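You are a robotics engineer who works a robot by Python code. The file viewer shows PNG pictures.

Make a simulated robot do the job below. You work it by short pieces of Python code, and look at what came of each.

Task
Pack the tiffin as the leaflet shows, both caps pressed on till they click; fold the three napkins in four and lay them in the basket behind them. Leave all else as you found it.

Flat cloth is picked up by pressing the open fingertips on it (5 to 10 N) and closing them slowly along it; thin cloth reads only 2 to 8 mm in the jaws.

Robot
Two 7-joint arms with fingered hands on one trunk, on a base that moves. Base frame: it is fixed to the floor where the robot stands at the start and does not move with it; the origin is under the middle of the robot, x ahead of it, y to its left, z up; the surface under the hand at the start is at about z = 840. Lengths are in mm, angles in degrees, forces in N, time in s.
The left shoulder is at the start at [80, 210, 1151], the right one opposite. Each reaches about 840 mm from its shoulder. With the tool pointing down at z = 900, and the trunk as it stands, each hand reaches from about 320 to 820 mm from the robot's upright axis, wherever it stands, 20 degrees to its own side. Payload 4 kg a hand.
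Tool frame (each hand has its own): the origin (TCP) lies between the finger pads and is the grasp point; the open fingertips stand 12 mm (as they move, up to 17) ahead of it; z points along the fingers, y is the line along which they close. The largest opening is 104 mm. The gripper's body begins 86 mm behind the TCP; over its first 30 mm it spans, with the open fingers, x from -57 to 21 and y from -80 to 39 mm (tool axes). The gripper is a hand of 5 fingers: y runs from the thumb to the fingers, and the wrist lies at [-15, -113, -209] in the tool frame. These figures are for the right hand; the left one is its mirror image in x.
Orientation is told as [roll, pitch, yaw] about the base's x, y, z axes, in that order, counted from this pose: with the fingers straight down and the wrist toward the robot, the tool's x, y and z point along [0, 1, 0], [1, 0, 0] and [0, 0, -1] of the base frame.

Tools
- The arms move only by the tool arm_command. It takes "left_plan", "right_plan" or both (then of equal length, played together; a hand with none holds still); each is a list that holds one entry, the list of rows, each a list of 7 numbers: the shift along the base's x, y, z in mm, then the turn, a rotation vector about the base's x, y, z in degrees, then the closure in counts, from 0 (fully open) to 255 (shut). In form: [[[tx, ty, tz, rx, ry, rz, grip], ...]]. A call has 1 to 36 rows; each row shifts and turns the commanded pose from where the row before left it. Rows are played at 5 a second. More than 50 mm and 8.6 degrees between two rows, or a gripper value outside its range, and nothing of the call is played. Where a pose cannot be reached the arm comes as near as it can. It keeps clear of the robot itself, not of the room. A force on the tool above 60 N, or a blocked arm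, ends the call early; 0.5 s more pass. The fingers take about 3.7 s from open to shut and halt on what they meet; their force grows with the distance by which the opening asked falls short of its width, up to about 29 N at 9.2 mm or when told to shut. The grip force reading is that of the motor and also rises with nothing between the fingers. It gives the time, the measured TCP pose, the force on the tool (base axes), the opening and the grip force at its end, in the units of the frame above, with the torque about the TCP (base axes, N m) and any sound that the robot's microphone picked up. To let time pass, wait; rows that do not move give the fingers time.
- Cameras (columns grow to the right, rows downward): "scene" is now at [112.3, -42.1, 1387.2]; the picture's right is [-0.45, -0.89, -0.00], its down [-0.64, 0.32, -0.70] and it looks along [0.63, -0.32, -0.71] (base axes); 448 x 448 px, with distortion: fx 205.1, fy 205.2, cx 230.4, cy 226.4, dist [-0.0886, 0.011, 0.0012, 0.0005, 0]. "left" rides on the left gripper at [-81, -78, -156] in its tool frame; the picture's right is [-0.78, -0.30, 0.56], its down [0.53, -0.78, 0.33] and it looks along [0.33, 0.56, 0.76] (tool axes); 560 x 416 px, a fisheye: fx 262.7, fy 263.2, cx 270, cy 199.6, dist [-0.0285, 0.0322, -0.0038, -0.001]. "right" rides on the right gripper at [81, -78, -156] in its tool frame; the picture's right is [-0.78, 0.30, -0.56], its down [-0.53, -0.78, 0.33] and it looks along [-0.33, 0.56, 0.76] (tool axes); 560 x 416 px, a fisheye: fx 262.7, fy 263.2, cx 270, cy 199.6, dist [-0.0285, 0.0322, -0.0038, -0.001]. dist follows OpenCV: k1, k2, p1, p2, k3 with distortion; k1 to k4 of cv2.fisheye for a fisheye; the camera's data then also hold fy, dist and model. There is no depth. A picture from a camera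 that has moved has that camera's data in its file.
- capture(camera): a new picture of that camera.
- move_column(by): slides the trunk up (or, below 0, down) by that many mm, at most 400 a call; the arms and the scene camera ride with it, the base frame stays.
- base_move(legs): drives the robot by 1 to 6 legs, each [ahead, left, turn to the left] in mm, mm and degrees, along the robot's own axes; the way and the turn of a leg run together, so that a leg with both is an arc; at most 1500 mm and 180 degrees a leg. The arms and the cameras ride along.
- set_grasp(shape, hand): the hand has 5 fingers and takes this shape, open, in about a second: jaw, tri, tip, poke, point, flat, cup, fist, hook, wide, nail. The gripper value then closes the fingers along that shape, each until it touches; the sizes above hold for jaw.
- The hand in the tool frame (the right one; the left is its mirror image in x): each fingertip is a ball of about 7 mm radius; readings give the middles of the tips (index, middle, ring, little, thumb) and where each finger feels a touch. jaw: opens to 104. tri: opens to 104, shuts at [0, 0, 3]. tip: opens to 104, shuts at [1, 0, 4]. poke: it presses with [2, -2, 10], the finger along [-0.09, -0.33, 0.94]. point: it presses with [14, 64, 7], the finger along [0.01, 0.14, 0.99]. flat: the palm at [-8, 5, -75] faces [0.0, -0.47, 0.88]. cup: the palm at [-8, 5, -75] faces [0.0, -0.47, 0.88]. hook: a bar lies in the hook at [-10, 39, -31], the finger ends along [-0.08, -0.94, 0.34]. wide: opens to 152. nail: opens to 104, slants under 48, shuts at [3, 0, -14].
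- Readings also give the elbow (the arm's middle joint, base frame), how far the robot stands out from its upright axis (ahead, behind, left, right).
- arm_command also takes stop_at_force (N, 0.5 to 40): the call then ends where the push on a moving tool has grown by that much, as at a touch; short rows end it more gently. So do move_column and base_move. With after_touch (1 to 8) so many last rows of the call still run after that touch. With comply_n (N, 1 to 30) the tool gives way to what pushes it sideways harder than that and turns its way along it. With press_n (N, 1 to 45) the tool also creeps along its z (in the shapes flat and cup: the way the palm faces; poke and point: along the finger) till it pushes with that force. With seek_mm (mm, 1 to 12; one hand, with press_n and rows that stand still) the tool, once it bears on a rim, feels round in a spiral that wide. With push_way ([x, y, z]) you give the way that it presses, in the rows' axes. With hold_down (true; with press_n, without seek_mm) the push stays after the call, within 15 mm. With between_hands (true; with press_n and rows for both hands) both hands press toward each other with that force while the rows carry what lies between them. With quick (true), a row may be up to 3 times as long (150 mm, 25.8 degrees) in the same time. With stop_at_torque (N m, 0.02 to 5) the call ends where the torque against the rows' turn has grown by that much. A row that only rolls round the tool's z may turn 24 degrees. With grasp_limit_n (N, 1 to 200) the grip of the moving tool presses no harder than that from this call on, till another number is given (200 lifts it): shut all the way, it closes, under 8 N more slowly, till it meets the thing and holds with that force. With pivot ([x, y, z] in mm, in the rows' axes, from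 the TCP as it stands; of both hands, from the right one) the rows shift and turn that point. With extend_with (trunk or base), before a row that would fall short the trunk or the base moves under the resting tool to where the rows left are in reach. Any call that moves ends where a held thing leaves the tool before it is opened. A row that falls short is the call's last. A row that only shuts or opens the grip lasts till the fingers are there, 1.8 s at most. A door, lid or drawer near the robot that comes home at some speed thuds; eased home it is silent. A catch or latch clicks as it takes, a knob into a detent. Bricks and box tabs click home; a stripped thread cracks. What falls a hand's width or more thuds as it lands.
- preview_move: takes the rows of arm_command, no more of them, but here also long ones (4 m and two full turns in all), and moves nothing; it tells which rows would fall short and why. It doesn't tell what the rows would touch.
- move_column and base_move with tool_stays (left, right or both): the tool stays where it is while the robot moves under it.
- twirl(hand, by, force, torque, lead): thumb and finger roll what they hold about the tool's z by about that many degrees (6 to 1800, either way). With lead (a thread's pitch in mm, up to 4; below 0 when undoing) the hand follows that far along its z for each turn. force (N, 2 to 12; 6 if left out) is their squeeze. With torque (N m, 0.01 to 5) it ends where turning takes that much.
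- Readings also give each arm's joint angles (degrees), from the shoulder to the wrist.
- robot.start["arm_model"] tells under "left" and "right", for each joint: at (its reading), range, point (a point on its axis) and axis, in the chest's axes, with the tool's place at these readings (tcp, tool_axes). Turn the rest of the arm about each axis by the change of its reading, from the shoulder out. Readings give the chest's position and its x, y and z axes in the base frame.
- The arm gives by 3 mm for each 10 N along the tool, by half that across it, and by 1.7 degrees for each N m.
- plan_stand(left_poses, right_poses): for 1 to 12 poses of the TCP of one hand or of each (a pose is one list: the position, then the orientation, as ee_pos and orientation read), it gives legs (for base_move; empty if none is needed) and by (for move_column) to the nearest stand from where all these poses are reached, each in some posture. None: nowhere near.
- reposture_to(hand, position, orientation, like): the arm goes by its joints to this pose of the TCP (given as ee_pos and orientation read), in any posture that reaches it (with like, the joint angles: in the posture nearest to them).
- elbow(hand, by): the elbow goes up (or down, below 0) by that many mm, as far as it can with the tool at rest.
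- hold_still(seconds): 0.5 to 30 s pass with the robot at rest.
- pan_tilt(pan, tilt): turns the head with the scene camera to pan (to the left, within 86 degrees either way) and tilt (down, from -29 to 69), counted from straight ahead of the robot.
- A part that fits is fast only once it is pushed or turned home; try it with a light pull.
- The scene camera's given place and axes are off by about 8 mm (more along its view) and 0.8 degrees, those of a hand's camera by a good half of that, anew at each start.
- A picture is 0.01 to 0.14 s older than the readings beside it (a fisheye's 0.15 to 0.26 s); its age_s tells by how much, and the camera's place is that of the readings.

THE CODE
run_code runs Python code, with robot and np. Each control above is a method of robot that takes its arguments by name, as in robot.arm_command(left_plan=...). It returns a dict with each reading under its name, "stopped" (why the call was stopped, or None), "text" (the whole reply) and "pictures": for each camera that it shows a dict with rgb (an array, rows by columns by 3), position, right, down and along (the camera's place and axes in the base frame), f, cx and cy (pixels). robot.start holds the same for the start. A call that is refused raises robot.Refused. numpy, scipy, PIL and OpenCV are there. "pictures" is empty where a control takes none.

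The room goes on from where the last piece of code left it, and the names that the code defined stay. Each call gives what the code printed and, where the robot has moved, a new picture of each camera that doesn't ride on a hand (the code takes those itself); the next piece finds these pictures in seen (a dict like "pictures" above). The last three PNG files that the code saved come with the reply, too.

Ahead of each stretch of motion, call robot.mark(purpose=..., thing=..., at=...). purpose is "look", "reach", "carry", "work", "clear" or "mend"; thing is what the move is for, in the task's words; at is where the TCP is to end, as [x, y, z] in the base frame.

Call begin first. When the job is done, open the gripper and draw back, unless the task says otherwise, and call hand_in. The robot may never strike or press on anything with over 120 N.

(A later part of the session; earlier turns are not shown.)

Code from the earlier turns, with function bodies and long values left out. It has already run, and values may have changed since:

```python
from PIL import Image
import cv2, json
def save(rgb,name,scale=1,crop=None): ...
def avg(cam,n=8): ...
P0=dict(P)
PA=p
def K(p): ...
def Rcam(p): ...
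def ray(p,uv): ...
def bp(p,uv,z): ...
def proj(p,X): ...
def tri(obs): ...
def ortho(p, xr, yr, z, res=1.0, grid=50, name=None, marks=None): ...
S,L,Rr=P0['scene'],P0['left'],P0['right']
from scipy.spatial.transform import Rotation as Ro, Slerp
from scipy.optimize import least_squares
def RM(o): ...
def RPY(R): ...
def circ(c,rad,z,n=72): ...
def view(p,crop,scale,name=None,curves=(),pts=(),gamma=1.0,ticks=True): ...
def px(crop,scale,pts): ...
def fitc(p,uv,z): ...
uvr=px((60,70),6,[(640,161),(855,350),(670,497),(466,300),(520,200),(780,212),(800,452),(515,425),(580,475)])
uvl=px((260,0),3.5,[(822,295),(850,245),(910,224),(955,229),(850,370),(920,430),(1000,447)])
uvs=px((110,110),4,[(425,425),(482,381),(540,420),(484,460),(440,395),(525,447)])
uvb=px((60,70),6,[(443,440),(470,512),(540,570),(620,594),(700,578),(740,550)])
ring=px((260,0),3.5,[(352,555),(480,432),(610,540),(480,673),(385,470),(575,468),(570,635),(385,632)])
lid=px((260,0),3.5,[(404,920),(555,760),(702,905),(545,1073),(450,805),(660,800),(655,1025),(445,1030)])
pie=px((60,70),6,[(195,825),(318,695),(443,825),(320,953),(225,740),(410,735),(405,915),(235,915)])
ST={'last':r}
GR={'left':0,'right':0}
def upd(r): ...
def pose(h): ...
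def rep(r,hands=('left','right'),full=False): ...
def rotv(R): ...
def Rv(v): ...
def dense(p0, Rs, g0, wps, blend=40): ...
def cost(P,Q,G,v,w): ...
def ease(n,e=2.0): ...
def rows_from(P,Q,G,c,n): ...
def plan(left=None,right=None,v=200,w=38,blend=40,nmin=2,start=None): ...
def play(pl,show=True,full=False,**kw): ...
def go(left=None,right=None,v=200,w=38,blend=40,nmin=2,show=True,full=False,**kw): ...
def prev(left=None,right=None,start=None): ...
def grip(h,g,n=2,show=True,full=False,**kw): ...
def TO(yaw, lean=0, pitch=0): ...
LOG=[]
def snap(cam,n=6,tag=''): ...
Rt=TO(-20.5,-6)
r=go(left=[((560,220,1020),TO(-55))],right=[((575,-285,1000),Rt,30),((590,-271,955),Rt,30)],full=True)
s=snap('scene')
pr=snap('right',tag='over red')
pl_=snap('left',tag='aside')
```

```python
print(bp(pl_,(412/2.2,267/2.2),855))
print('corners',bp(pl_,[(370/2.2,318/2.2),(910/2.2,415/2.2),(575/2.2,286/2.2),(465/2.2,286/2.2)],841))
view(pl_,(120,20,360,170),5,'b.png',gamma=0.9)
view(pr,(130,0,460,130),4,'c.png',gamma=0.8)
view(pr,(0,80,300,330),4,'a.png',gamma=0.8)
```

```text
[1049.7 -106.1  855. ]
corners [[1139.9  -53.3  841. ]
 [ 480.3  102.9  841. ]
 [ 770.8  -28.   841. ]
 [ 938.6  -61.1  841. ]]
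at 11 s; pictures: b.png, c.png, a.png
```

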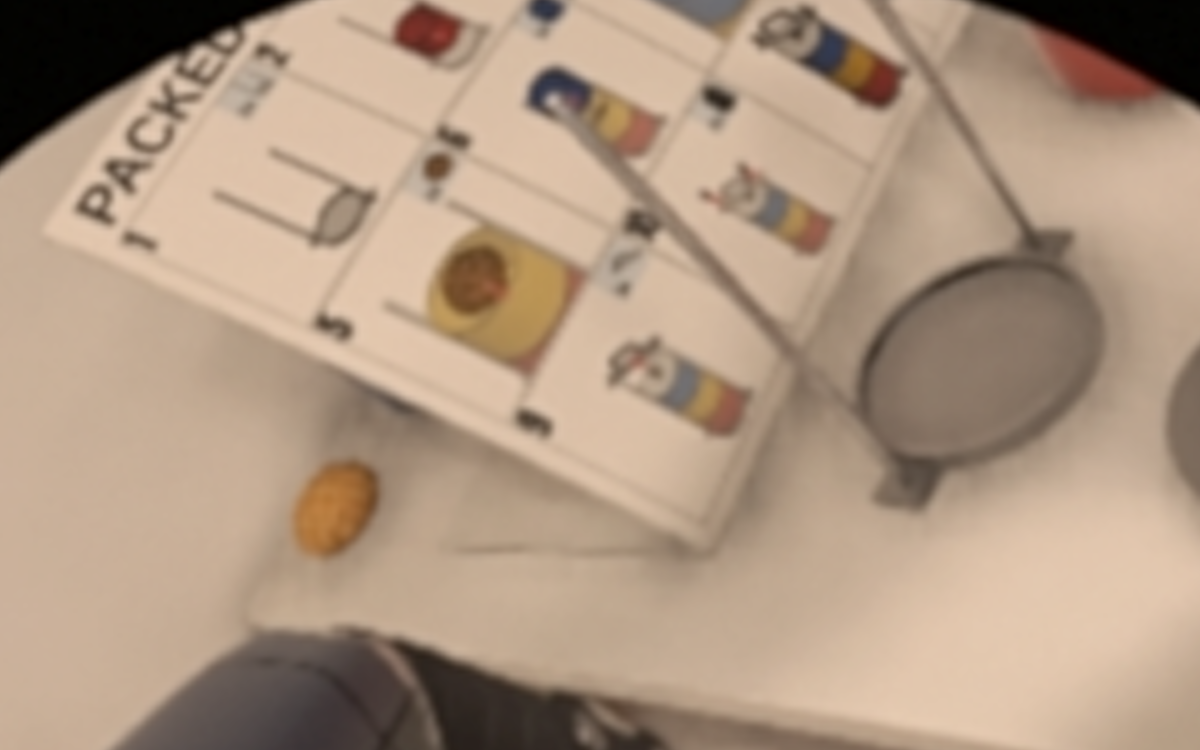

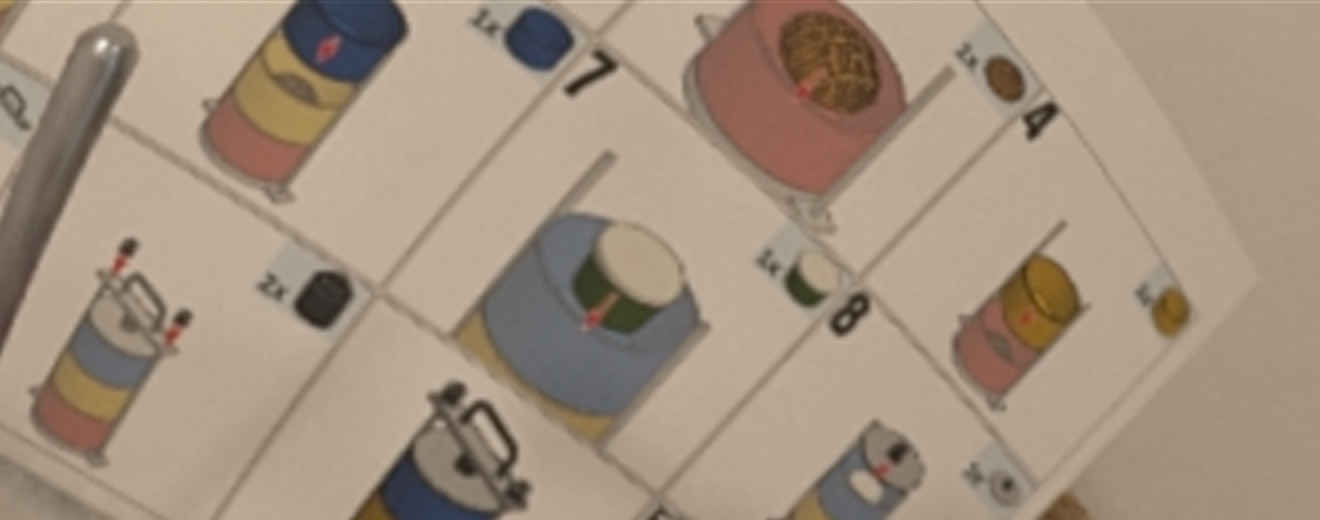

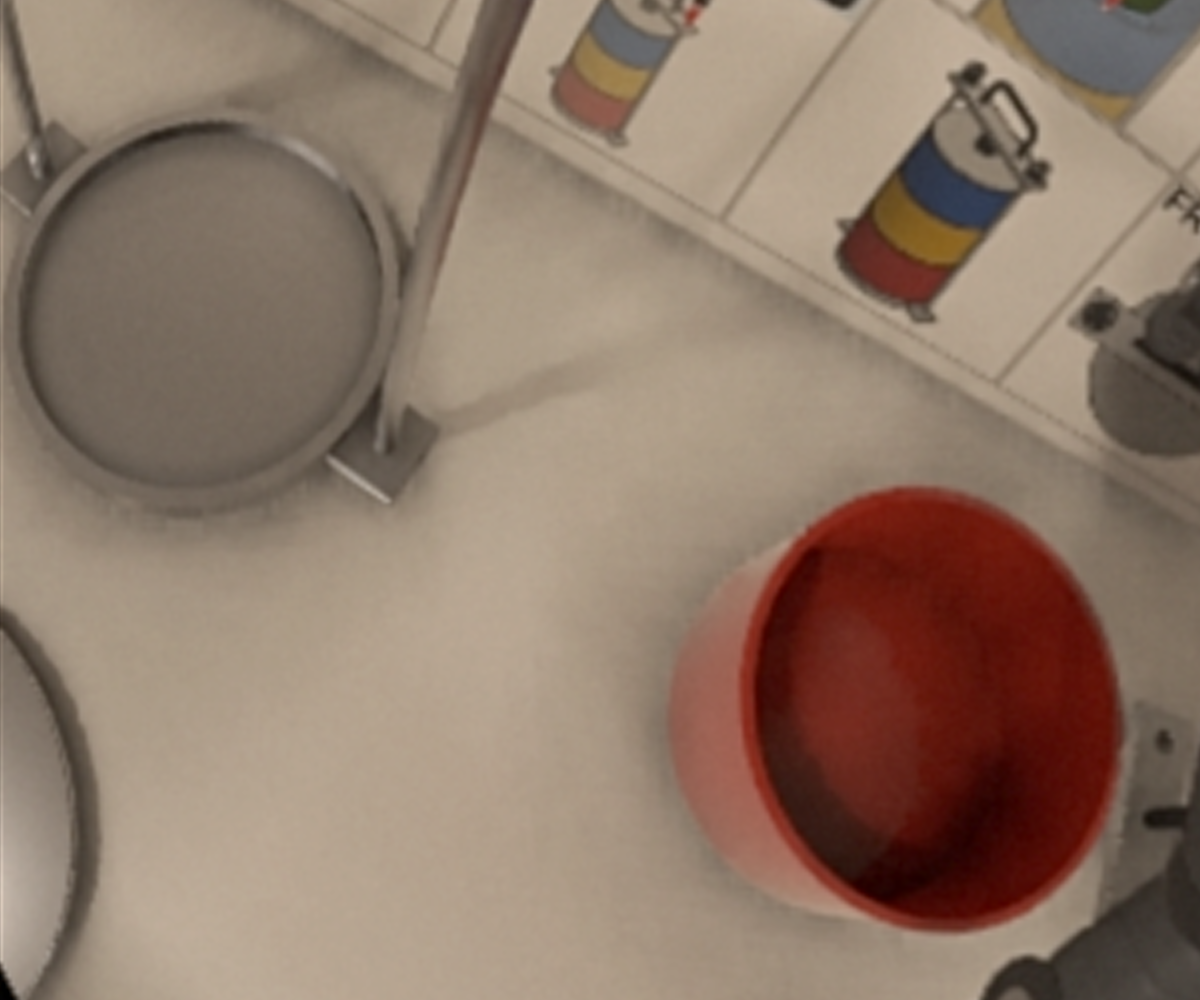

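```python
from scipy.ndimage import map_coordinates, gaussian_filter
def chan(p,w=(1/3,1/3,1/3),sig=0.5):
    return gaussian_filter(p['rgb'].astype(float)@np.array(w),sig)
def edges(p,X,Xo,w=(1/3,1/3,1/3),sign=0,rng=3.0,thr=2.0,sig=0.5):
    # X model points, Xo points displaced outward; returns subpixel edge points
    I=chan(p,w,sig); u=proj(p,X); t=np.gradient(u,axis=0); t/=np.linalg.norm(t,axis=1)[:,None]
    n=np.c_[t[:,1],-t[:,0]]; n*=np.sign(((proj(p,Xo)-u)*n).sum(1))[:,None]
    s=np.arange(-rng,rng+0.01,0.1); out=[];idx=[]
    for i in range(len(u)):
        if not(3<u[i,0]<I.shape[1]-4 and 3<u[i,1]<I.shape[0]-4): continue
        q=u[i]+s[:,None]*n[i]
        f=lambda d: np.mean([map_coordinates(I,[(q+d*n[i]+k*t[i])[:,1],(q+d*n[i]+k*t[i])[:,0]],order=1) for k in (-1,0,1)],0)
        g=f(0.6)-f(-0.6); g=np.abs(g) if sign==0 else g*sign
        j=np.argmax(g)
        if g[j]>thr and 0<j<len(s)-1: out.append(q[j]);idx.append(i)
    return np.array(out),np.array(idx)
def cres(p,uv,c,rad,nrm=(0,0,1)):
    nrm=np.array(nrm,float);nrm/=np.linalg.norm(nrm)
    d=ray(p,uv);o=np.array(p['position']);t=((np.array(c)-o)@nrm)/(d@nrm)
    return np.linalg.norm(o+d*t[:,None]-c,axis=1)-rad
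def fitcircle(views,c0,r0,free='xyzr',iters=2,rng=3.0):
    # views: list of (p,w,sign,angle range or None)
    x=np.array([*c0,r0],float);fi=['xyzr'.index(k) for k in free]
    for it in range(iters):
        E=[]
        for p,w,sg,ar in views:
            a=np.radians(np.arange(*(ar or (0,360)),3))
            X=np.c_[x[0]+x[3]*np.cos(a),x[1]+x[3]*np.sin(a),np.full(len(a),x[2])]
            Xo=np.c_[x[0]+(x[3]+1)*np.cos(a),x[1]+(x[3]+1)*np.sin(a),np.full(len(a),x[2])]
            E.append((p,edges(p,X,Xo,w,sg,rng if it==0 else min(rng,1.5))[0]))
        def f(v):
            y=x.copy();y[fi]=v
            return np.concatenate([cres(p,uv,y[:3],y[3]) for p,uv in E])
        s=least_squares(f,x[fi],loss='cauchy',f_scale=0.4);x[fi]=s.x
    print('circle',np.round(x,2).tolist(),'n',[len(e[1]) for e in E],'mad',round(float(np.median(np.abs(s.fun))),2))
    return x
G_=(0,1,0)
red=fitcircle([(pr,G_,1,None),(Rr,G_,1,None)],(590,-277,903),50.5)
red1=fitcircle([(pr,G_,1,None)],red[:3],red[3],'xyr')
red2=fitcircle([(L,G_,1,(-20,200))],red[:3],red[3],'xy',rng=4)
print('rodR base',tri([(pr,px((0,80),4,(382,449))),(Rr,px((60,70),6,(346,108)))]))
print('tab corners',tri([(pr,px((0,80),4,(390,501))),(Rr,px((60,70),6,(333,134)))]),tri([(pr,px((0,80),4,(439,434))),(Rr,px((60,70),6,(397,106)))]))
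print('rodR top',tri([(pr,px((130,0),4,(105,50))),(L,px((260,0),3.5,(557,62)))]))
print('rodL top',tri([(pl_,px((120,20),5,(565,105))),(L,px((260,0),3.5,(79,248)))]))
print('rodL base',tri([(pl_,px((120,20),5,(908,483))),(L,px((260,0),3.5,(341,594))),(pr,px((0,80),4,(41,176)))]))
ringo=px((0,80),4,[(6,310),(210,107),(190,514),(60,170),(350,165),(60,462),(330,455)])
ringi=px((0,80),4,[(22,310),(210,122),(190,486),(70,182),(340,180),(70,440),(320,440),(384,300)])
for z in (846,849,852): print(z,fitc(pr,ringo,z),fitc(pr,ringi,z))
tp=pr['tcp']+pr['tips']@pr['R'].T
view(pr,(200,110,360,380),4,'a.png',curves=[circ(red,red[3],red[2])],pts=tp,gamma=0.7)
```

```text
circle [588.39, -276.77, 904.21, 51.13] n [120, 96] mad 0.21
circle [588.44, -276.8, 904.21, 51.18] n [120] mad 0.11
circle [590.16, -280.01, 904.21, 51.13] n [55] mad 0.72
rodR base (array([ 632.5, -143.2,  842. ]), [array([-0.7,  0.5]), array([ 0.4, -0.1])])
tab corners (array([ 619.6, -148.6,  845. ]), [array([-0.6,  0.4]), array([ 0.4, -0.1])]) (array([ 638.9, -157.1,  847.7]), [array([-0.2,  0.1]), array([ 0.1, -0. ])])
rodR top (array([ 633.3, -144.6, 1047. ]), [array([-0.1,  0.1]), array([-0. , -0.1])])
rodL top (array([ 672.9,  -33.9, 1045.9]), [array([-1.4, -0.5]), array([1.7, 1.9])])
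rodL base (array([671. , -33. , 854.2]), [array([ 0.2, -0.6]), array([-0.2,  2. ]), array([ 1.6, -2. ])])
846 (array([656.2, -85.3]), np.float64(54.36694198397463), np.float64(0.8817068647922489)) (array([656.6, -85.2]), np.float64(49.30684136858998), np.float64(0.8539739715584772))
849 (array([655., -86.]), np.float64(53.732061384711514), np.float64(0.8714105604155368)) (array([655.4, -85.9]), np.float64(48.731051084023434), np.float64(0.8440015234670916))
852 (array([653.7, -86.8]), np.float64(53.097180785436166), np.float64(0.8611142560387576)) (array([654.1, -86.7]), np.float64(48.15526079944774), np.float64(0.8340290753756987))
at 11 s; pictures: a.png
```

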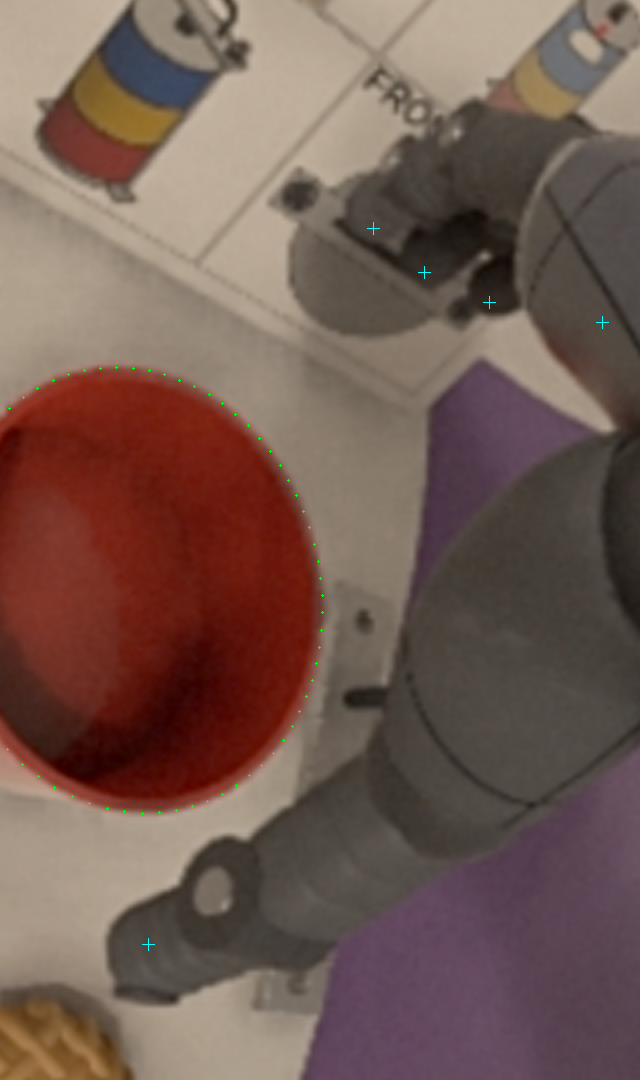

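```python
robot.mark(purpose="reach",thing="red tin",at=[591,-270,887])
r=go(right=[((591,-270,887),Rt,40)],v=90,full=True)
r=grip('right',255,n=2,grasp_limit_n=12,full=True)
pr2=snap('right',tag='red gripped')
tp=pr2['tcp']+pr2['tips']@pr2['R'].T
view(pr2,(0,0,560,416),2.2,'a.png',curves=[circ(red,red[3],red[2])],pts=tp,gamma=0.7)
```

```text
> right joints allow a turn about the tool's z of: [110.0, -130.0]
right pos [590.6, -270.5, 886.2] ori [-6.0, -0.1, -20.6] F [0.4, 1.0, 4.2] T [-0.05, 0.41, 0.01] gap 127.5 gf 0.2
   tips [[5.5, 71.8, -4.4], [-11.6, 71.1, -3.7], [-27.1, 71.0, -6.6], [-43.0, 67.6, -27.7], [-0.2, -71.0, -4.7]] 
    q [45.1, 69.6, -79.3, 87.2, 34.4, -83.5, 56.4] elbow [264.0, -422.0, 1043.0]
t 12.4 base [-0.7, -0.1, -0.2] chest [3.7, -0.8, 1151.3]
  > right joints allow a turn about the tool's z of: [110.0, -130.0]
right pos [590.9, -270.1, 887.2] ori [-5.9, 0.0, -20.5] F [0.2, 0.8, 5.6] T [-0.02, 0.32, 0.01] gap 99.8 gf 12.4
    right_mean force [0.25, 1.05, 4.7]
    right_touch [[4.7, 47.4, -10.4], [-12.1, 49.6, 3.6], [-26.0, 49.9, -0.2], None, [0.7, -49.8, -10.7]]
   tips [[6.0, 54.5, 4.4], [-11.2, 54.8, 3.8], [-27.6, 53.8, 0.5], [-43.4, 49.2, -14.6], [1.6, -57.6, 1.3]] 
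    q [45.0, 69.7, -79.2, 87.2, 34.6, -83.5, 56.3] elbow [264.0, -422.0, 1044.0]
t 14.5 base [-0.7, -0.1, -0.2] chest [3.6, -0.7, 1151.4]
at 15 s; pictures: scene, a.png
```

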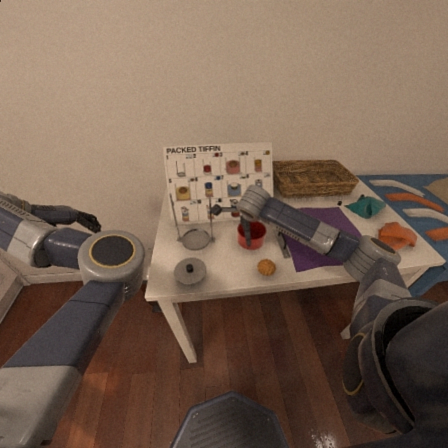

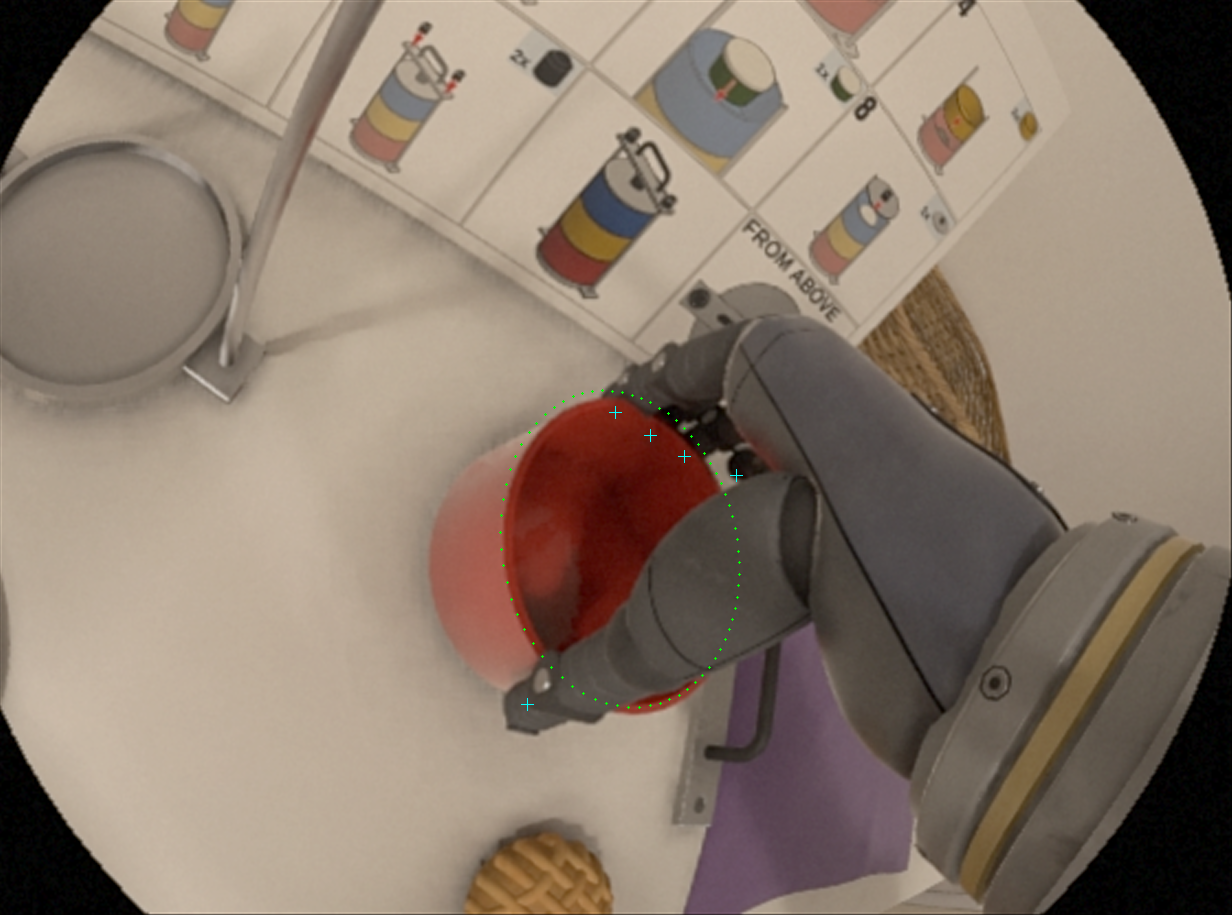

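```python
AM=robot.start['arm_model']
def fk(h,q,r=None):
    r=r or ST['last']; m=AM[h]
    T=np.eye(4);pts=[]
    for i in range(7):
        pt=np.array(m['point'][i]);ax=np.array(m['axis'][i]);ax=ax/np.linalg.norm(ax)
        pts.append(T[:3,:3]@pt+T[:3,3])
        Rj=Rv(ax*(q[i]-m['at'][i]));Tj=np.eye(4);Tj[:3,:3]=Rj;Tj[:3,3]=pt-Rj@pt
        T=T@Tj
    tcp=T[:3,:3]@m['tcp']+T[:3,3];R=T[:3,:3]@np.array(m['tool_axes']).T
    C=np.array(r['chest axes']).T;c=np.array(r['chest position'])
    return C@tcp+c,C@R,np.array(pts)@C.T+c
for h in ('left','right'):
    a=fk(h,ST['last'][h+'_joint angles']);print(a[0],RPY(a[1]));print(a[2])
FC=np.array([654,-87.]);FA=-19.6
def fr(s,l,z):
    a=np.radians(FA);return np.array([FC[0]+s*np.cos(a)-l*np.sin(a),FC[1]+s*np.sin(a)+l*np.cos(a),z])
Rt=TO(FA,-6)
wp=[((585,-268,930),Rt),(fr(-105,-140,938),),(fr(-105,7,938),),(fr(-70,7,938),)]
prev(right=wp);
```

```text
[ 556.8  222.3 1022.3] [  0.   -0.4 -54.9]
[[  81.   211.4 1221.2]
 [  81.   211.3 1151.2]
 [ 164.5  178.  1148.3]
 [ 352.4   83.  1135.1]
 [ 389.4  167.9 1167.2]
 [ 503.   324.9 1230.8]
 [ 527.5  290.1 1175.1]]
[ 588.9 -268.3  889.2] [ -5.9  -0.2 -20.5]
[[  81.  -208.6 1221.6]
 [  81.  -208.7 1151.6]
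 [ 140.6 -268.5 1120.5]
 [ 265.  -420.8 1044.1]
 [ 326.6 -347.8 1066.4]
 [ 484.2 -222.2 1098.4]
 [ 521.8 -242.4 1043. ]]
every row is in reach
right fingertips at the last pose, as now bent (base frame): [[644.0, -70.0, 932.0], [638.0, -86.0, 934.0], [632.0, -101.0, 939.0], [623.0, -112.0, 957.0], [536.0, -37.0, 935.0]]
at 15 s; pictures: scene
```

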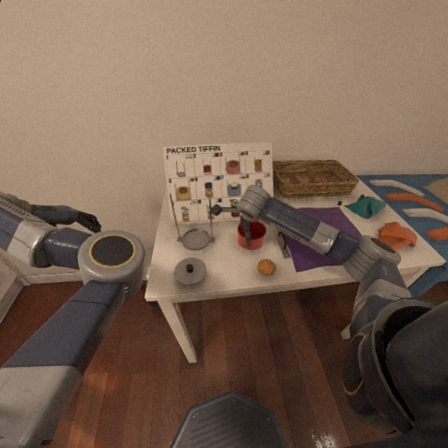

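```python
robot.mark(purpose="carry",thing="red tin",at=fr(0,7,893).tolist())
r=go(right=wp,v=150,full=True)
pr3=snap('right',tag='red before frame');pl3=snap('left');s3=snap('scene')
tp=pr3['tcp']+pr3['tips']@pr3['R'].T
view(pr3,(0,0,560,416),2.2,'a.png',curves=[circ(FC,53,850)],pts=tp,gamma=0.7)
view(pl3,(160,0,460,200),4,'b.png',gamma=0.9)
```

```text
> right joints allow a turn about the tool's z of: [80.0, -140.0]
right pos [590.4, -56.9, 936.2] ori [-6.3, 0.1, -19.7] F [-1.3, 2.5, 0.2] T [-0.39, -0.05, -0.13] gap 99.0 gf 11.7
    right_touch [[3.9, 45.2, -10.0], [-11.0, 48.6, 4.0], [-25.8, 47.6, 0.4], None, [-1.2, -48.5, -9.7]]
   tips [[6.7, 56.0, 3.7], [-11.0, 54.2, 4.7], [-26.2, 53.2, -0.2], [-43.4, 49.2, -14.6], [0.1, -59.6, 1.8]] 
    q [10.1, 77.9, -74.7, 75.8, 36.1, -99.3, 73.0] elbow [364.0, -280.0, 1083.0]
t 18.3 base [-0.7, -0.1, -0.2] chest [4.1, 0.1, 1151.0]
at 18 s; pictures: scene, a.png, b.png
```

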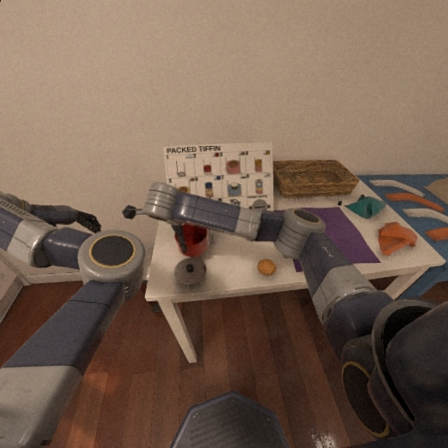

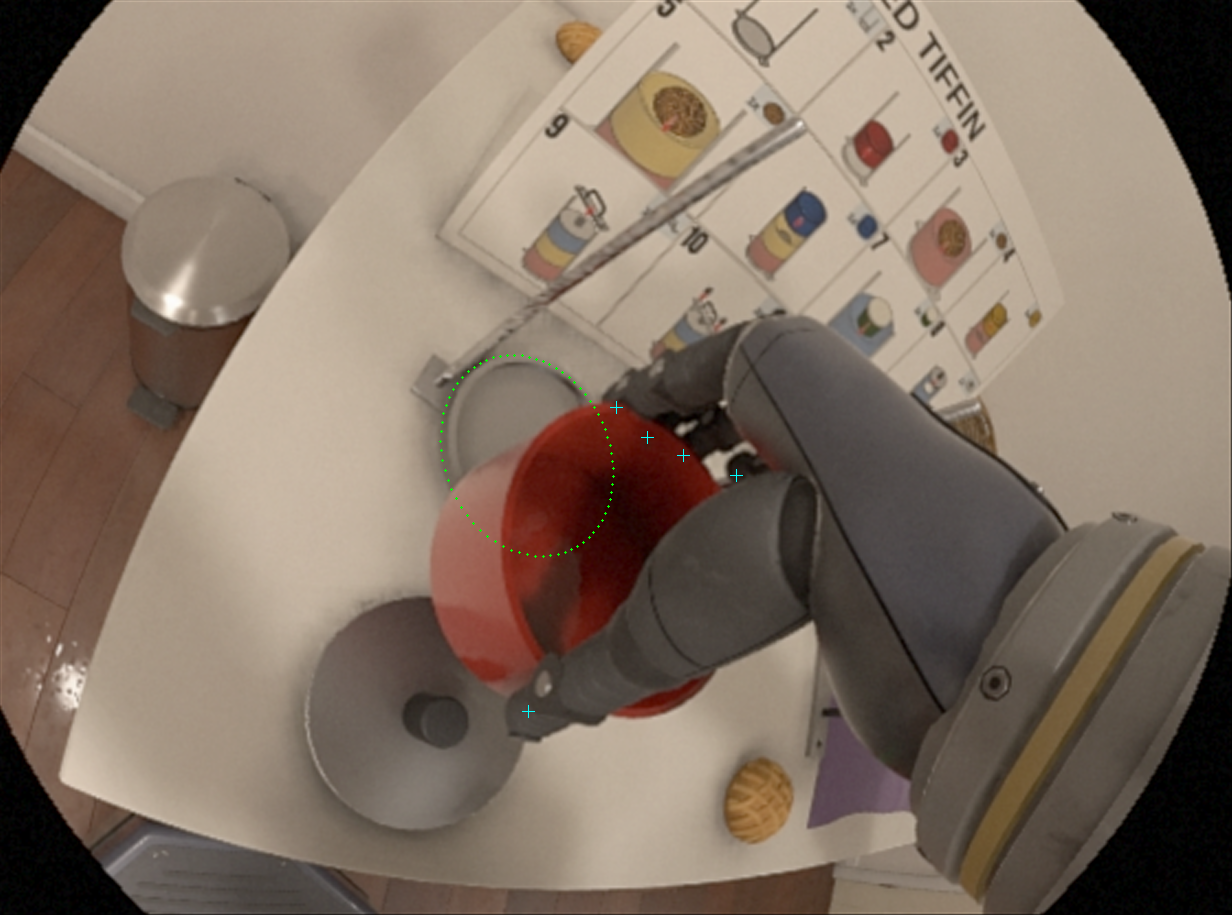

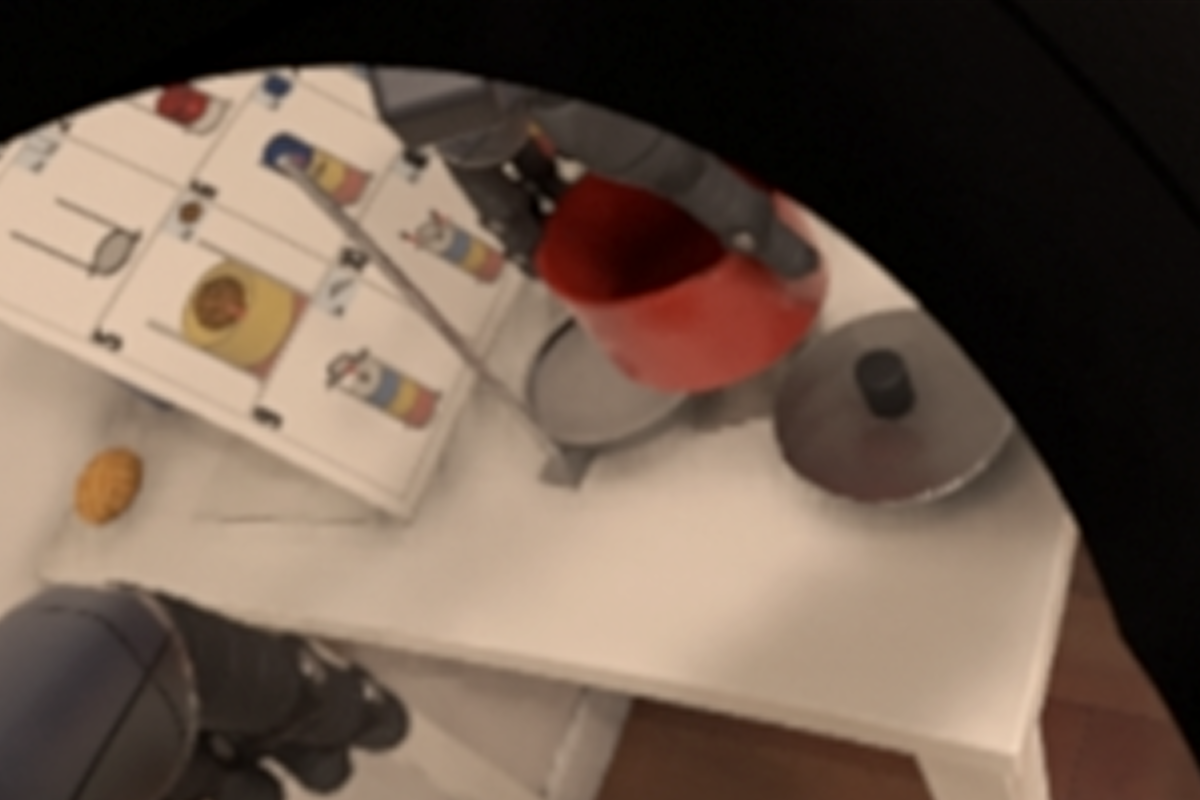

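```python
for p in (S,PA): p['cam']='scene'
BL=tri([(pr3,(440/2.2,236/2.2)),(pl_,px((120,20),5,(708,552))),(pr,(78/2.2,126/2.2))]);print(BL)
BR=tri([(Rr,(251,153)),(pr,(668/2.2,466/2.2))]);print(BR)
TR=tri([(Rr,(367.1,45.6)),(pr,(978/2.2,153/2.2)),(pr3,(1063/2.2,300/2.2))]);print(TR)
LO=BL[0];Le1=BR[0]-BL[0];print(np.linalg.norm(Le1));Le1/=np.linalg.norm(Le1);Le2=TR[0]-BR[0];Le2-=Le1*(Le2@Le1);print(np.linalg.norm(Le2));Le2/=np.linalg.norm(Le2)
def rectl(p,res=0.6):
    a=np.arange(-10,430,res);b=np.arange(320,-10,-res);A,B=np.meshgrid(a,b)
    X=LO+A[...,None]*Le1+B[...,None]*Le2
    uv=proj(p,X.reshape(-1,3)).reshape(*A.shape,2).astype(np.float32)
    return cv2.remap(p['rgb'],uv[...,0],uv[...,1],cv2.INTER_CUBIC),X
VW=[Rr,pr,pr2,pr3,L,pl_,S,s3]
ims=[rectl(p)[0] for p in VW]
Image.fromarray(np.vstack([np.hstack(ims[0:2]),np.hstack(ims[2:4])])).save('a.png')
Image.fromarray(np.vstack([np.hstack(ims[4:6]),np.hstack(ims[6:8])])).save('b.png')
```

```text
(array([754.8, -13.6, 855. ]), [array([ 1.9, -0.4]), array([0.4, 0.8]), array([-0.6, -0. ])])
(array([ 681.1, -422.9,  847.6]), [array([ 0.2, -0.1]), array([-0.2,  0.2])])
(array([ 826.9, -451.7, 1108.1]), [array([0. , 0.5]), array([-1.1, -0.7]), array([0.9, 0.2])])
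415.9586095514172
299.9805505887263
at 18 s; pictures: a.png, b.png
```

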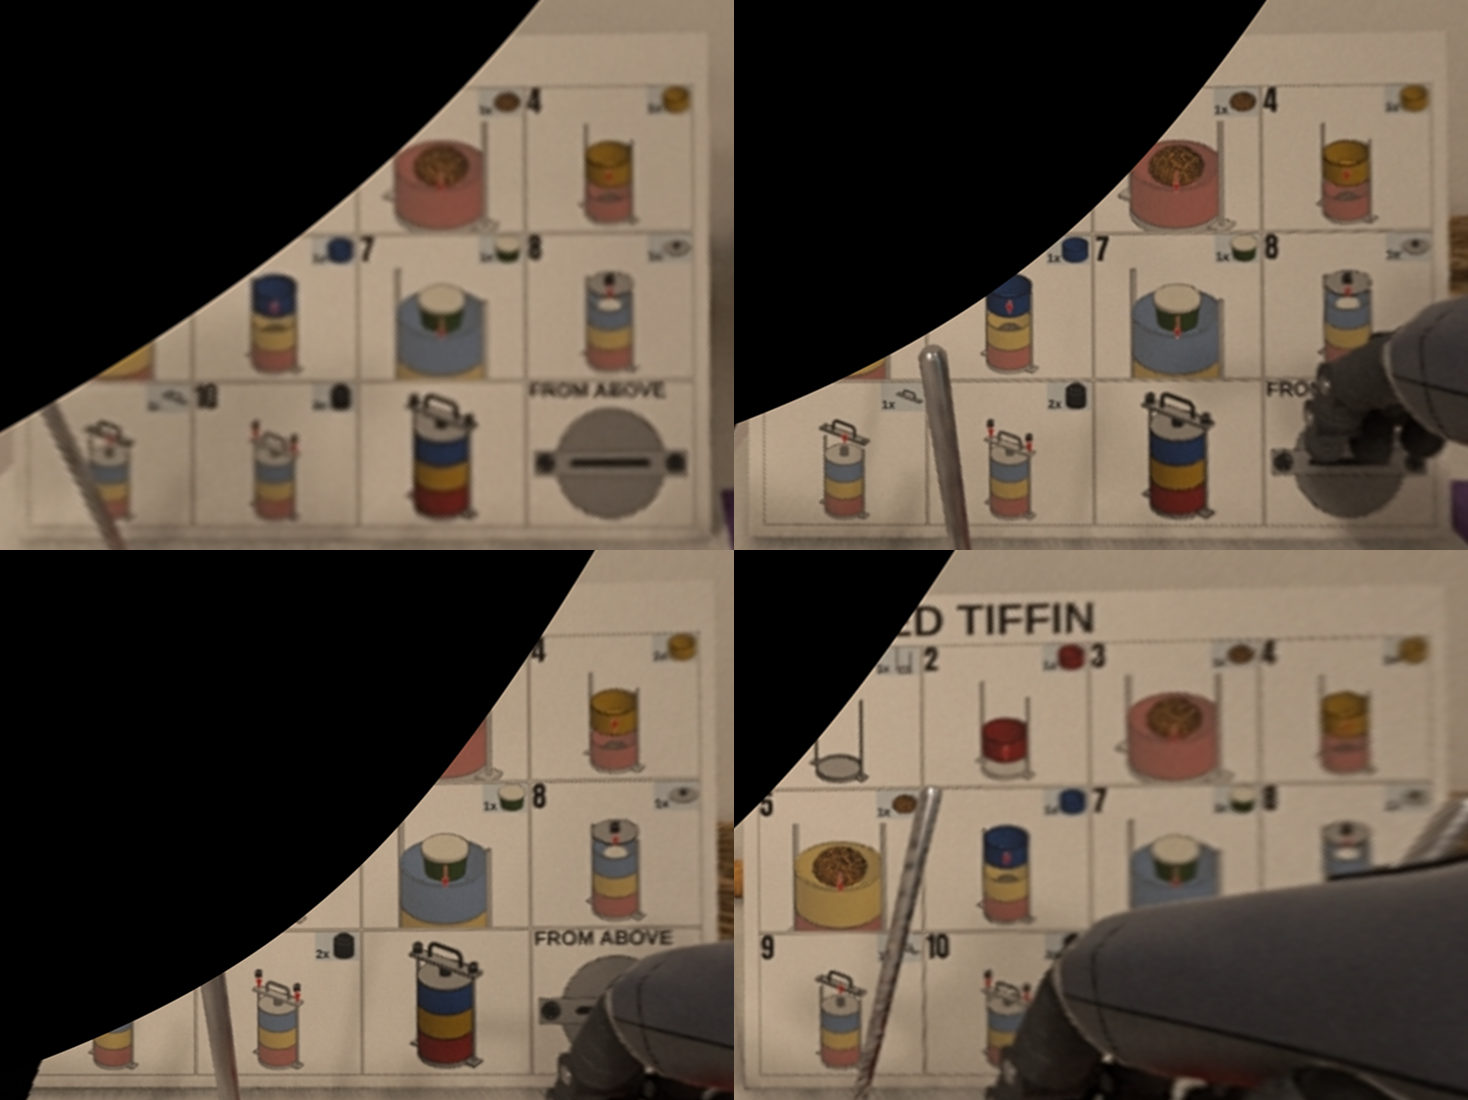

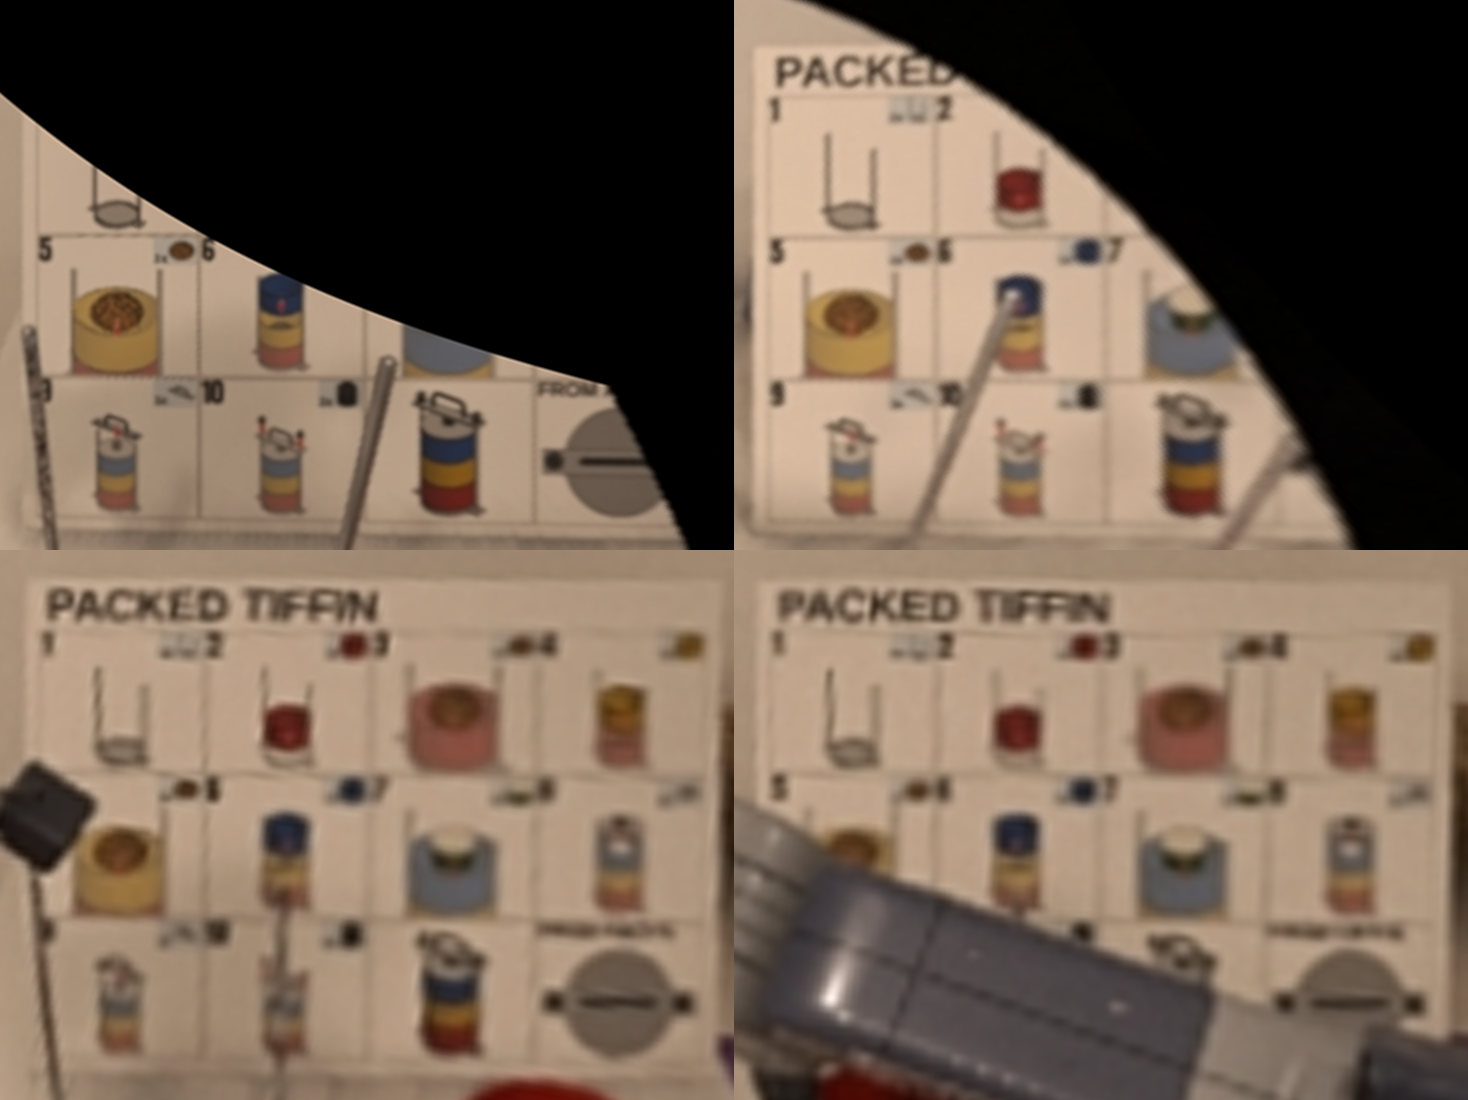

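```python
import copy
def raw(p):
    if 'raw' not in p: p['raw']={k:np.array(p[k],float) for k in ('position','right','down','along')}
    return p['raw']
CAL={c:np.zeros(6) for c in ('scene','left','right')}
def corrected(p,d,e=None):
    w=raw(p);q=dict(p);R=Rcam(w)
    pos=w['position']+R@d[:3];R=R@Rv(d[3:])
    if e is not None: pos=pos+e[:3];R=Rv(e[3:])@R
    q['position']=pos;q['right'],q['down'],q['along']=R.T
    return q
def fix(p):
    q=corrected(p,CAL[p['cam']])
    for k in ('position','right','down','along'): p[k]=q[k]
    return p
def gray(im): return cv2.GaussianBlur(im.astype(np.float32),(0,0),2.0)
# templates
TPL=[]
def addt(im,u,v,hw=36,hh=30): TPL.append((gray(im)[v-hh:v+hh+1,u-hw:u+hw+1].copy(),u,v))
for u,v in [(110,470),(275,470),(445,440),(445,490),(345,400),(355,255),(525,250),(525,105),(445,315),(445,175),(610,185),(680,105),(680,250)]: addt(ims[1],u,v)
for u,v in [(610,325),(570,395)]: addt(ims[2],u,v)
addt(ims[0],560,460);addt(ims[0],660,460)
for u,v in [(270,190),(350,108),(180,112),(270,325),(105,320),(105,210),(330,70),(240,70)]: addt(ims[3],u,v)
for u,v in [(190,255),(190,395),(55,255)]: addt(ims[4],u,v)
for u,v in [(80,72),(55,110)]: addt(ims[5],u,v)
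def leaf_obs(p,srch=20,thr=0.86):
    im,X=rectl(p);g=gray(im);out={}
    for k,(t,u,v) in enumerate(TPL):
        hh,hw=t.shape[0]//2,t.shape[1]//2
        u0,v0=max(0,u-hw-srch),max(0,v-hh-srch)
        sub=g[v0:v+hh+srch+1,u0:u+hw+srch+1]
        m=cv2.matchTemplate(sub,t,cv2.TM_CCOEFF_NORMED);j,i=np.unravel_index(np.argmax(m),m.shape)
        if m[j,i]<thr or not(0<j<m.shape[0]-1 and 0<i<m.shape[1]-1): continue
        if im[v0+j:v0+j+2*hh,u0+i:u0+i+2*hw].max(2).min()<12: continue
        di=0.5*(m[j,i-1]-m[j,i+1])/(m[j,i-1]-2*m[j,i]+m[j,i+1]);dj=0.5*(m[j-1,i]-m[j+1,i])/(m[j-1,i]-2*m[j,i]+m[j+1,i])
        a=-10+0.6*(u0+i+di+hw);b=320-0.6*(v0+j+dj+hh)
        out[k]=proj(p,LO+a*Le1+b*Le2)
    return out
for p in VW:
    raw(p);p['leaf']=leaf_obs(p);print(p['cam'],len(p['leaf']))
def BA(views,extra=(),sp=0.6,sr=0.08,verbose=True):
    cams=['scene','left','right'];nv=len(views);nt=len(TPL)
    ab0=np.array([[-10+0.6*u,320-0.6*v] for t,u,v in TPL])
    ex0=np.array([tri([(views[i],uv) for i,uv in e])[0] for e in extra]).reshape(-1,3)
    def unpack(x):
        C={c:x[6*i:6*i+6] for i,c in enumerate(cams)};o=18
        pl=x[o:o+3];o+=3;ab=ab0+x[o:o+2*nt].reshape(-1,2);o+=2*nt
        E=x[o:o+6*nv].reshape(-1,6);o+=6*nv
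        n=np.cross(Le1,Le2)
        X=LO+ab[:,:1]*Le1+ab[:,1:]*Le2+n*(pl[0]+pl[1]*ab[:,:1]/200+pl[2]*ab[:,1:]/200)
        return C,X,E,ex0+x[o:].reshape(-1,3)
    def f(x,det=False):
        C,X,E,XE=unpack(x);res=[];Q=[corrected(p,C[p['cam']],E[i]) for i,p in enumerate(views)]
        for p,q in zip(views,Q):
            ks=list(p.get('leaf',{}))
            if ks:
                d=(proj(q,X[ks])-np.array([p['leaf'][k] for k in ks])).ravel()
                if det: print(p['cam'],p.get('tag'),len(ks),'rms',round(float(np.sqrt((d**2).mean())),2))
                z=d/0.25;res.append(np.sign(z)*np.sqrt(4*np.log1p(z*z/4)))
        for j,e in enumerate(extra):
            d=np.concatenate([proj(Q[i],XE[j])-uv for i,uv in e]);res.append(d/0.5)
            if det: print('extra',j,XE[j],d)
        for c in cams: res.append(C[c]/([5,5,7,.6,.6,.6] if c=='scene' else [3,3,4,.4,.4,.4]))
        res.append((E/[sp,sp,sp,sr,sr,sr]).ravel());res.append(x[21:21+2*nt]/30)
        return np.concatenate(res)
    s=least_squares(f,np.zeros(21+2*nt+6*nv+ex0.size));C,X,E,XE=unpack(s.x)
    sd=np.sqrt(np.diag(np.linalg.inv(s.jac.T@s.jac)))
    if verbose:
        f(s.x,True)
        for i,c in enumerate(cams): print(c,np.round(C[c],2).tolist(),'+-',np.round(sd[6*i:6*i+6],2).tolist())
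        print(np.round(E,2).tolist())
    return C,X,E,XE
EX=[[(0,px((60,70),6,(333,134))),(1,px((0,80),4,(390,501))),(2,(229/2.2,402/2.2))],
    [(1,px((130,0),4,(105,50))),(4,px((260,0),3.5,(557,62)))],
    [(5,(910/2.2,415/2.2)),(4,(655/2,694/2)),(3,(60/2.2,779/2.2))]]
C,XL,E,XE=BA(VW,EX)
```

```text
right 16
right 12
right 12
right 11
left 9
left 11
scene 24
scene 17
right start 16 rms 0.05
right over red 12 rms 0.06
right red gripped 12 rms 0.08
right red before frame 11 rms 0.05
left start 9 rms 0.06
left aside 11 rms 0.06
scene None 24 rms 0.06
scene  17 rms 0.06
extra 0 [ 621.7 -154.4  844.3] [-0.   0.1  0.2  0.4 -0.1 -0.3]
extra 1 [ 634.9 -148.9 1045.2] [-0.1  0.2 -0.1 -0.4]
extra 2 [477.  103.9 841. ] [ 0.2 -0.   0.1 -0.5 -0.2  0.1]
scene [-1.99, 2.16, -3.99, -0.21, 0.37, -0.73] +- [3.81, 3.87, 2.49, 0.29, 0.25, 0.19]
left [2.14, 0.32, -3.76, -0.4, -0.08, -0.41] +- [1.71, 1.46, 2.02, 0.14, 0.16, 0.16]
right [1.12, -0.28, 3.58, -0.22, 0.34, 0.31] +- [1.7, 1.32, 1.82, 0.14, 0.15, 0.15]
[[-0.0, 0.12, -0.29, -0.02, 0.04, 0.03], [0.05, -0.52, -0.31, -0.01, -0.02, -0.03], [-0.02, 0.35, 0.14, 0.0, -0.0, -0.0], [-0.01, 0.01, 0.45, -0.0, -0.02, -0.01], [0.09, -0.12, -0.23, -0.0, 0.04, -0.01], [-0.07, 0.16, 0.24, -0.03, -0.02, 0.04], [-0.01, 0.04, 0.04, -0.0, -0.0, 0.01], [-0.01, -0.0, -0.04, -0.01, 0.01, -0.0]]
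at 18 s; pictures: none, as the robot has not moved
```

```python
CAL.update(C)
for p in VW+[PA,s,pl3]: fix(p)
_snap=snap
def snap(cam,n=6,tag=''): return fix(_snap(cam,n,tag))
def fitcircle3(views,c0,r0,n0=(0,0,1),free=(0,1,2,4,5),iters=3,rng=4.0):
    x=np.array([*c0,r0,n0[0]/n0[2],n0[1]/n0[2]],float);fi=list(free)
    for it in range(iters):
        E=[]
        for p,w,sg,ars in views:
            for ar in ars:
                X=circ3(x,ar);Xo=circ3(x+[0,0,0,1,0,0],ar)
                uv=edges(p,X,Xo,w,sg,rng if it==0 else min(rng,1.5))[0]
                if len(uv): E.append((p,uv))
        def f(v):
            y=x.copy();y[fi]=v
            return np.concatenate([cres(p,uv,y[:3],y[3],(y[4],y[5],1)) for p,uv in E])
        s=least_squares(f,x[fi],loss='cauchy',f_scale=0.3,x_scale=[1 if i<4 else 0.02 for i in fi]);x[fi]=s.x
    print('circle',np.round(x[:4],2).tolist(),'tilt',np.round(np.degrees(x[4:]),2).tolist(),'n',[len(e[1]) for e in E],'mad',round(float(np.median(np.abs(s.fun))),2))
    return x
def circ3(x,ar=(0,360),step=3):
    a=np.radians(np.arange(*ar,step));n=np.array([x[4],x[5],1]);n/=np.linalg.norm(n)
    e1=np.cross([0,1,0],n);e1/=np.linalg.norm(e1);e2=np.cross(n,e1)
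    return x[:3]+x[3]*(np.cos(a)[:,None]*e1+np.sin(a)[:,None]*e2)
red=fitcircle([(pr,G_,1,None),(Rr,G_,1,None),(L,G_,1,(-20,200))],(590,-279,900),51)
W_=(1/3,1/3,1/3)
ring=fitcircle([(pr,W_,1,None),(pr2,W_,1,(150,440)),(L,W_,1,None),(pl_,W_,1,None)],(656,-91,848),53.5,rng=2.5)
held=fitcircle3([(pr3,G_,1,[(-10,140),(195,235)]),(pl3,G_,1,[(-20,130)])],(587,-66,947),red[3])
tp=pr3['tcp']+pr3['tips']@pr3['R'].T
a=view(pr3,(170,140,360,350),4,curves=[circ3(held),circ(ring,ring[3],ring[2])],pts=tp,gamma=0.7)
b=view(pr,(0,85,130,228.2),5.87,curves=[circ(ring,ring[3],ring[2])],gamma=0.7)
Image.fromarray(np.hstack([a,b[:840]])).save('a.png')
a=view(pl3,(260,20,400,140),6,curves=[circ3(held),circ(ring,ring[3],ring[2])],gamma=0.9)
b=view(L,(330,100,470,220),6,curves=[circ(ring,ring[3],ring[2])],gamma=0.9)
Image.fromarray(np.hstack([a,b])).save('b.png')
print('rodL top',tri([(pl_,px((120,20),5,(565,105))),(L,px((260,0),3.5,(79,248))),(pr3,(795/2.2,129/2.2))]))
```

```text
circle [590.05, -282.69, 900.01, 51.93] n [120, 82, 38] mad 0.21
circle [655.77, -92.41, 845.93, 52.85] n [78, 52, 60, 115] mad 0.63
circle [578.31, -59.54, 953.26, 51.93] tilt [-6.88, -1.88] n [18, 4, 26] mad 0.35
rodL top (array([ 674.8,  -34.9, 1044.2]), [array([-1.1, -0.3]), array([1.4, 1.5]), array([ 0.2, -0.1])])
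at 18 s; pictures: a.png, b.png
```

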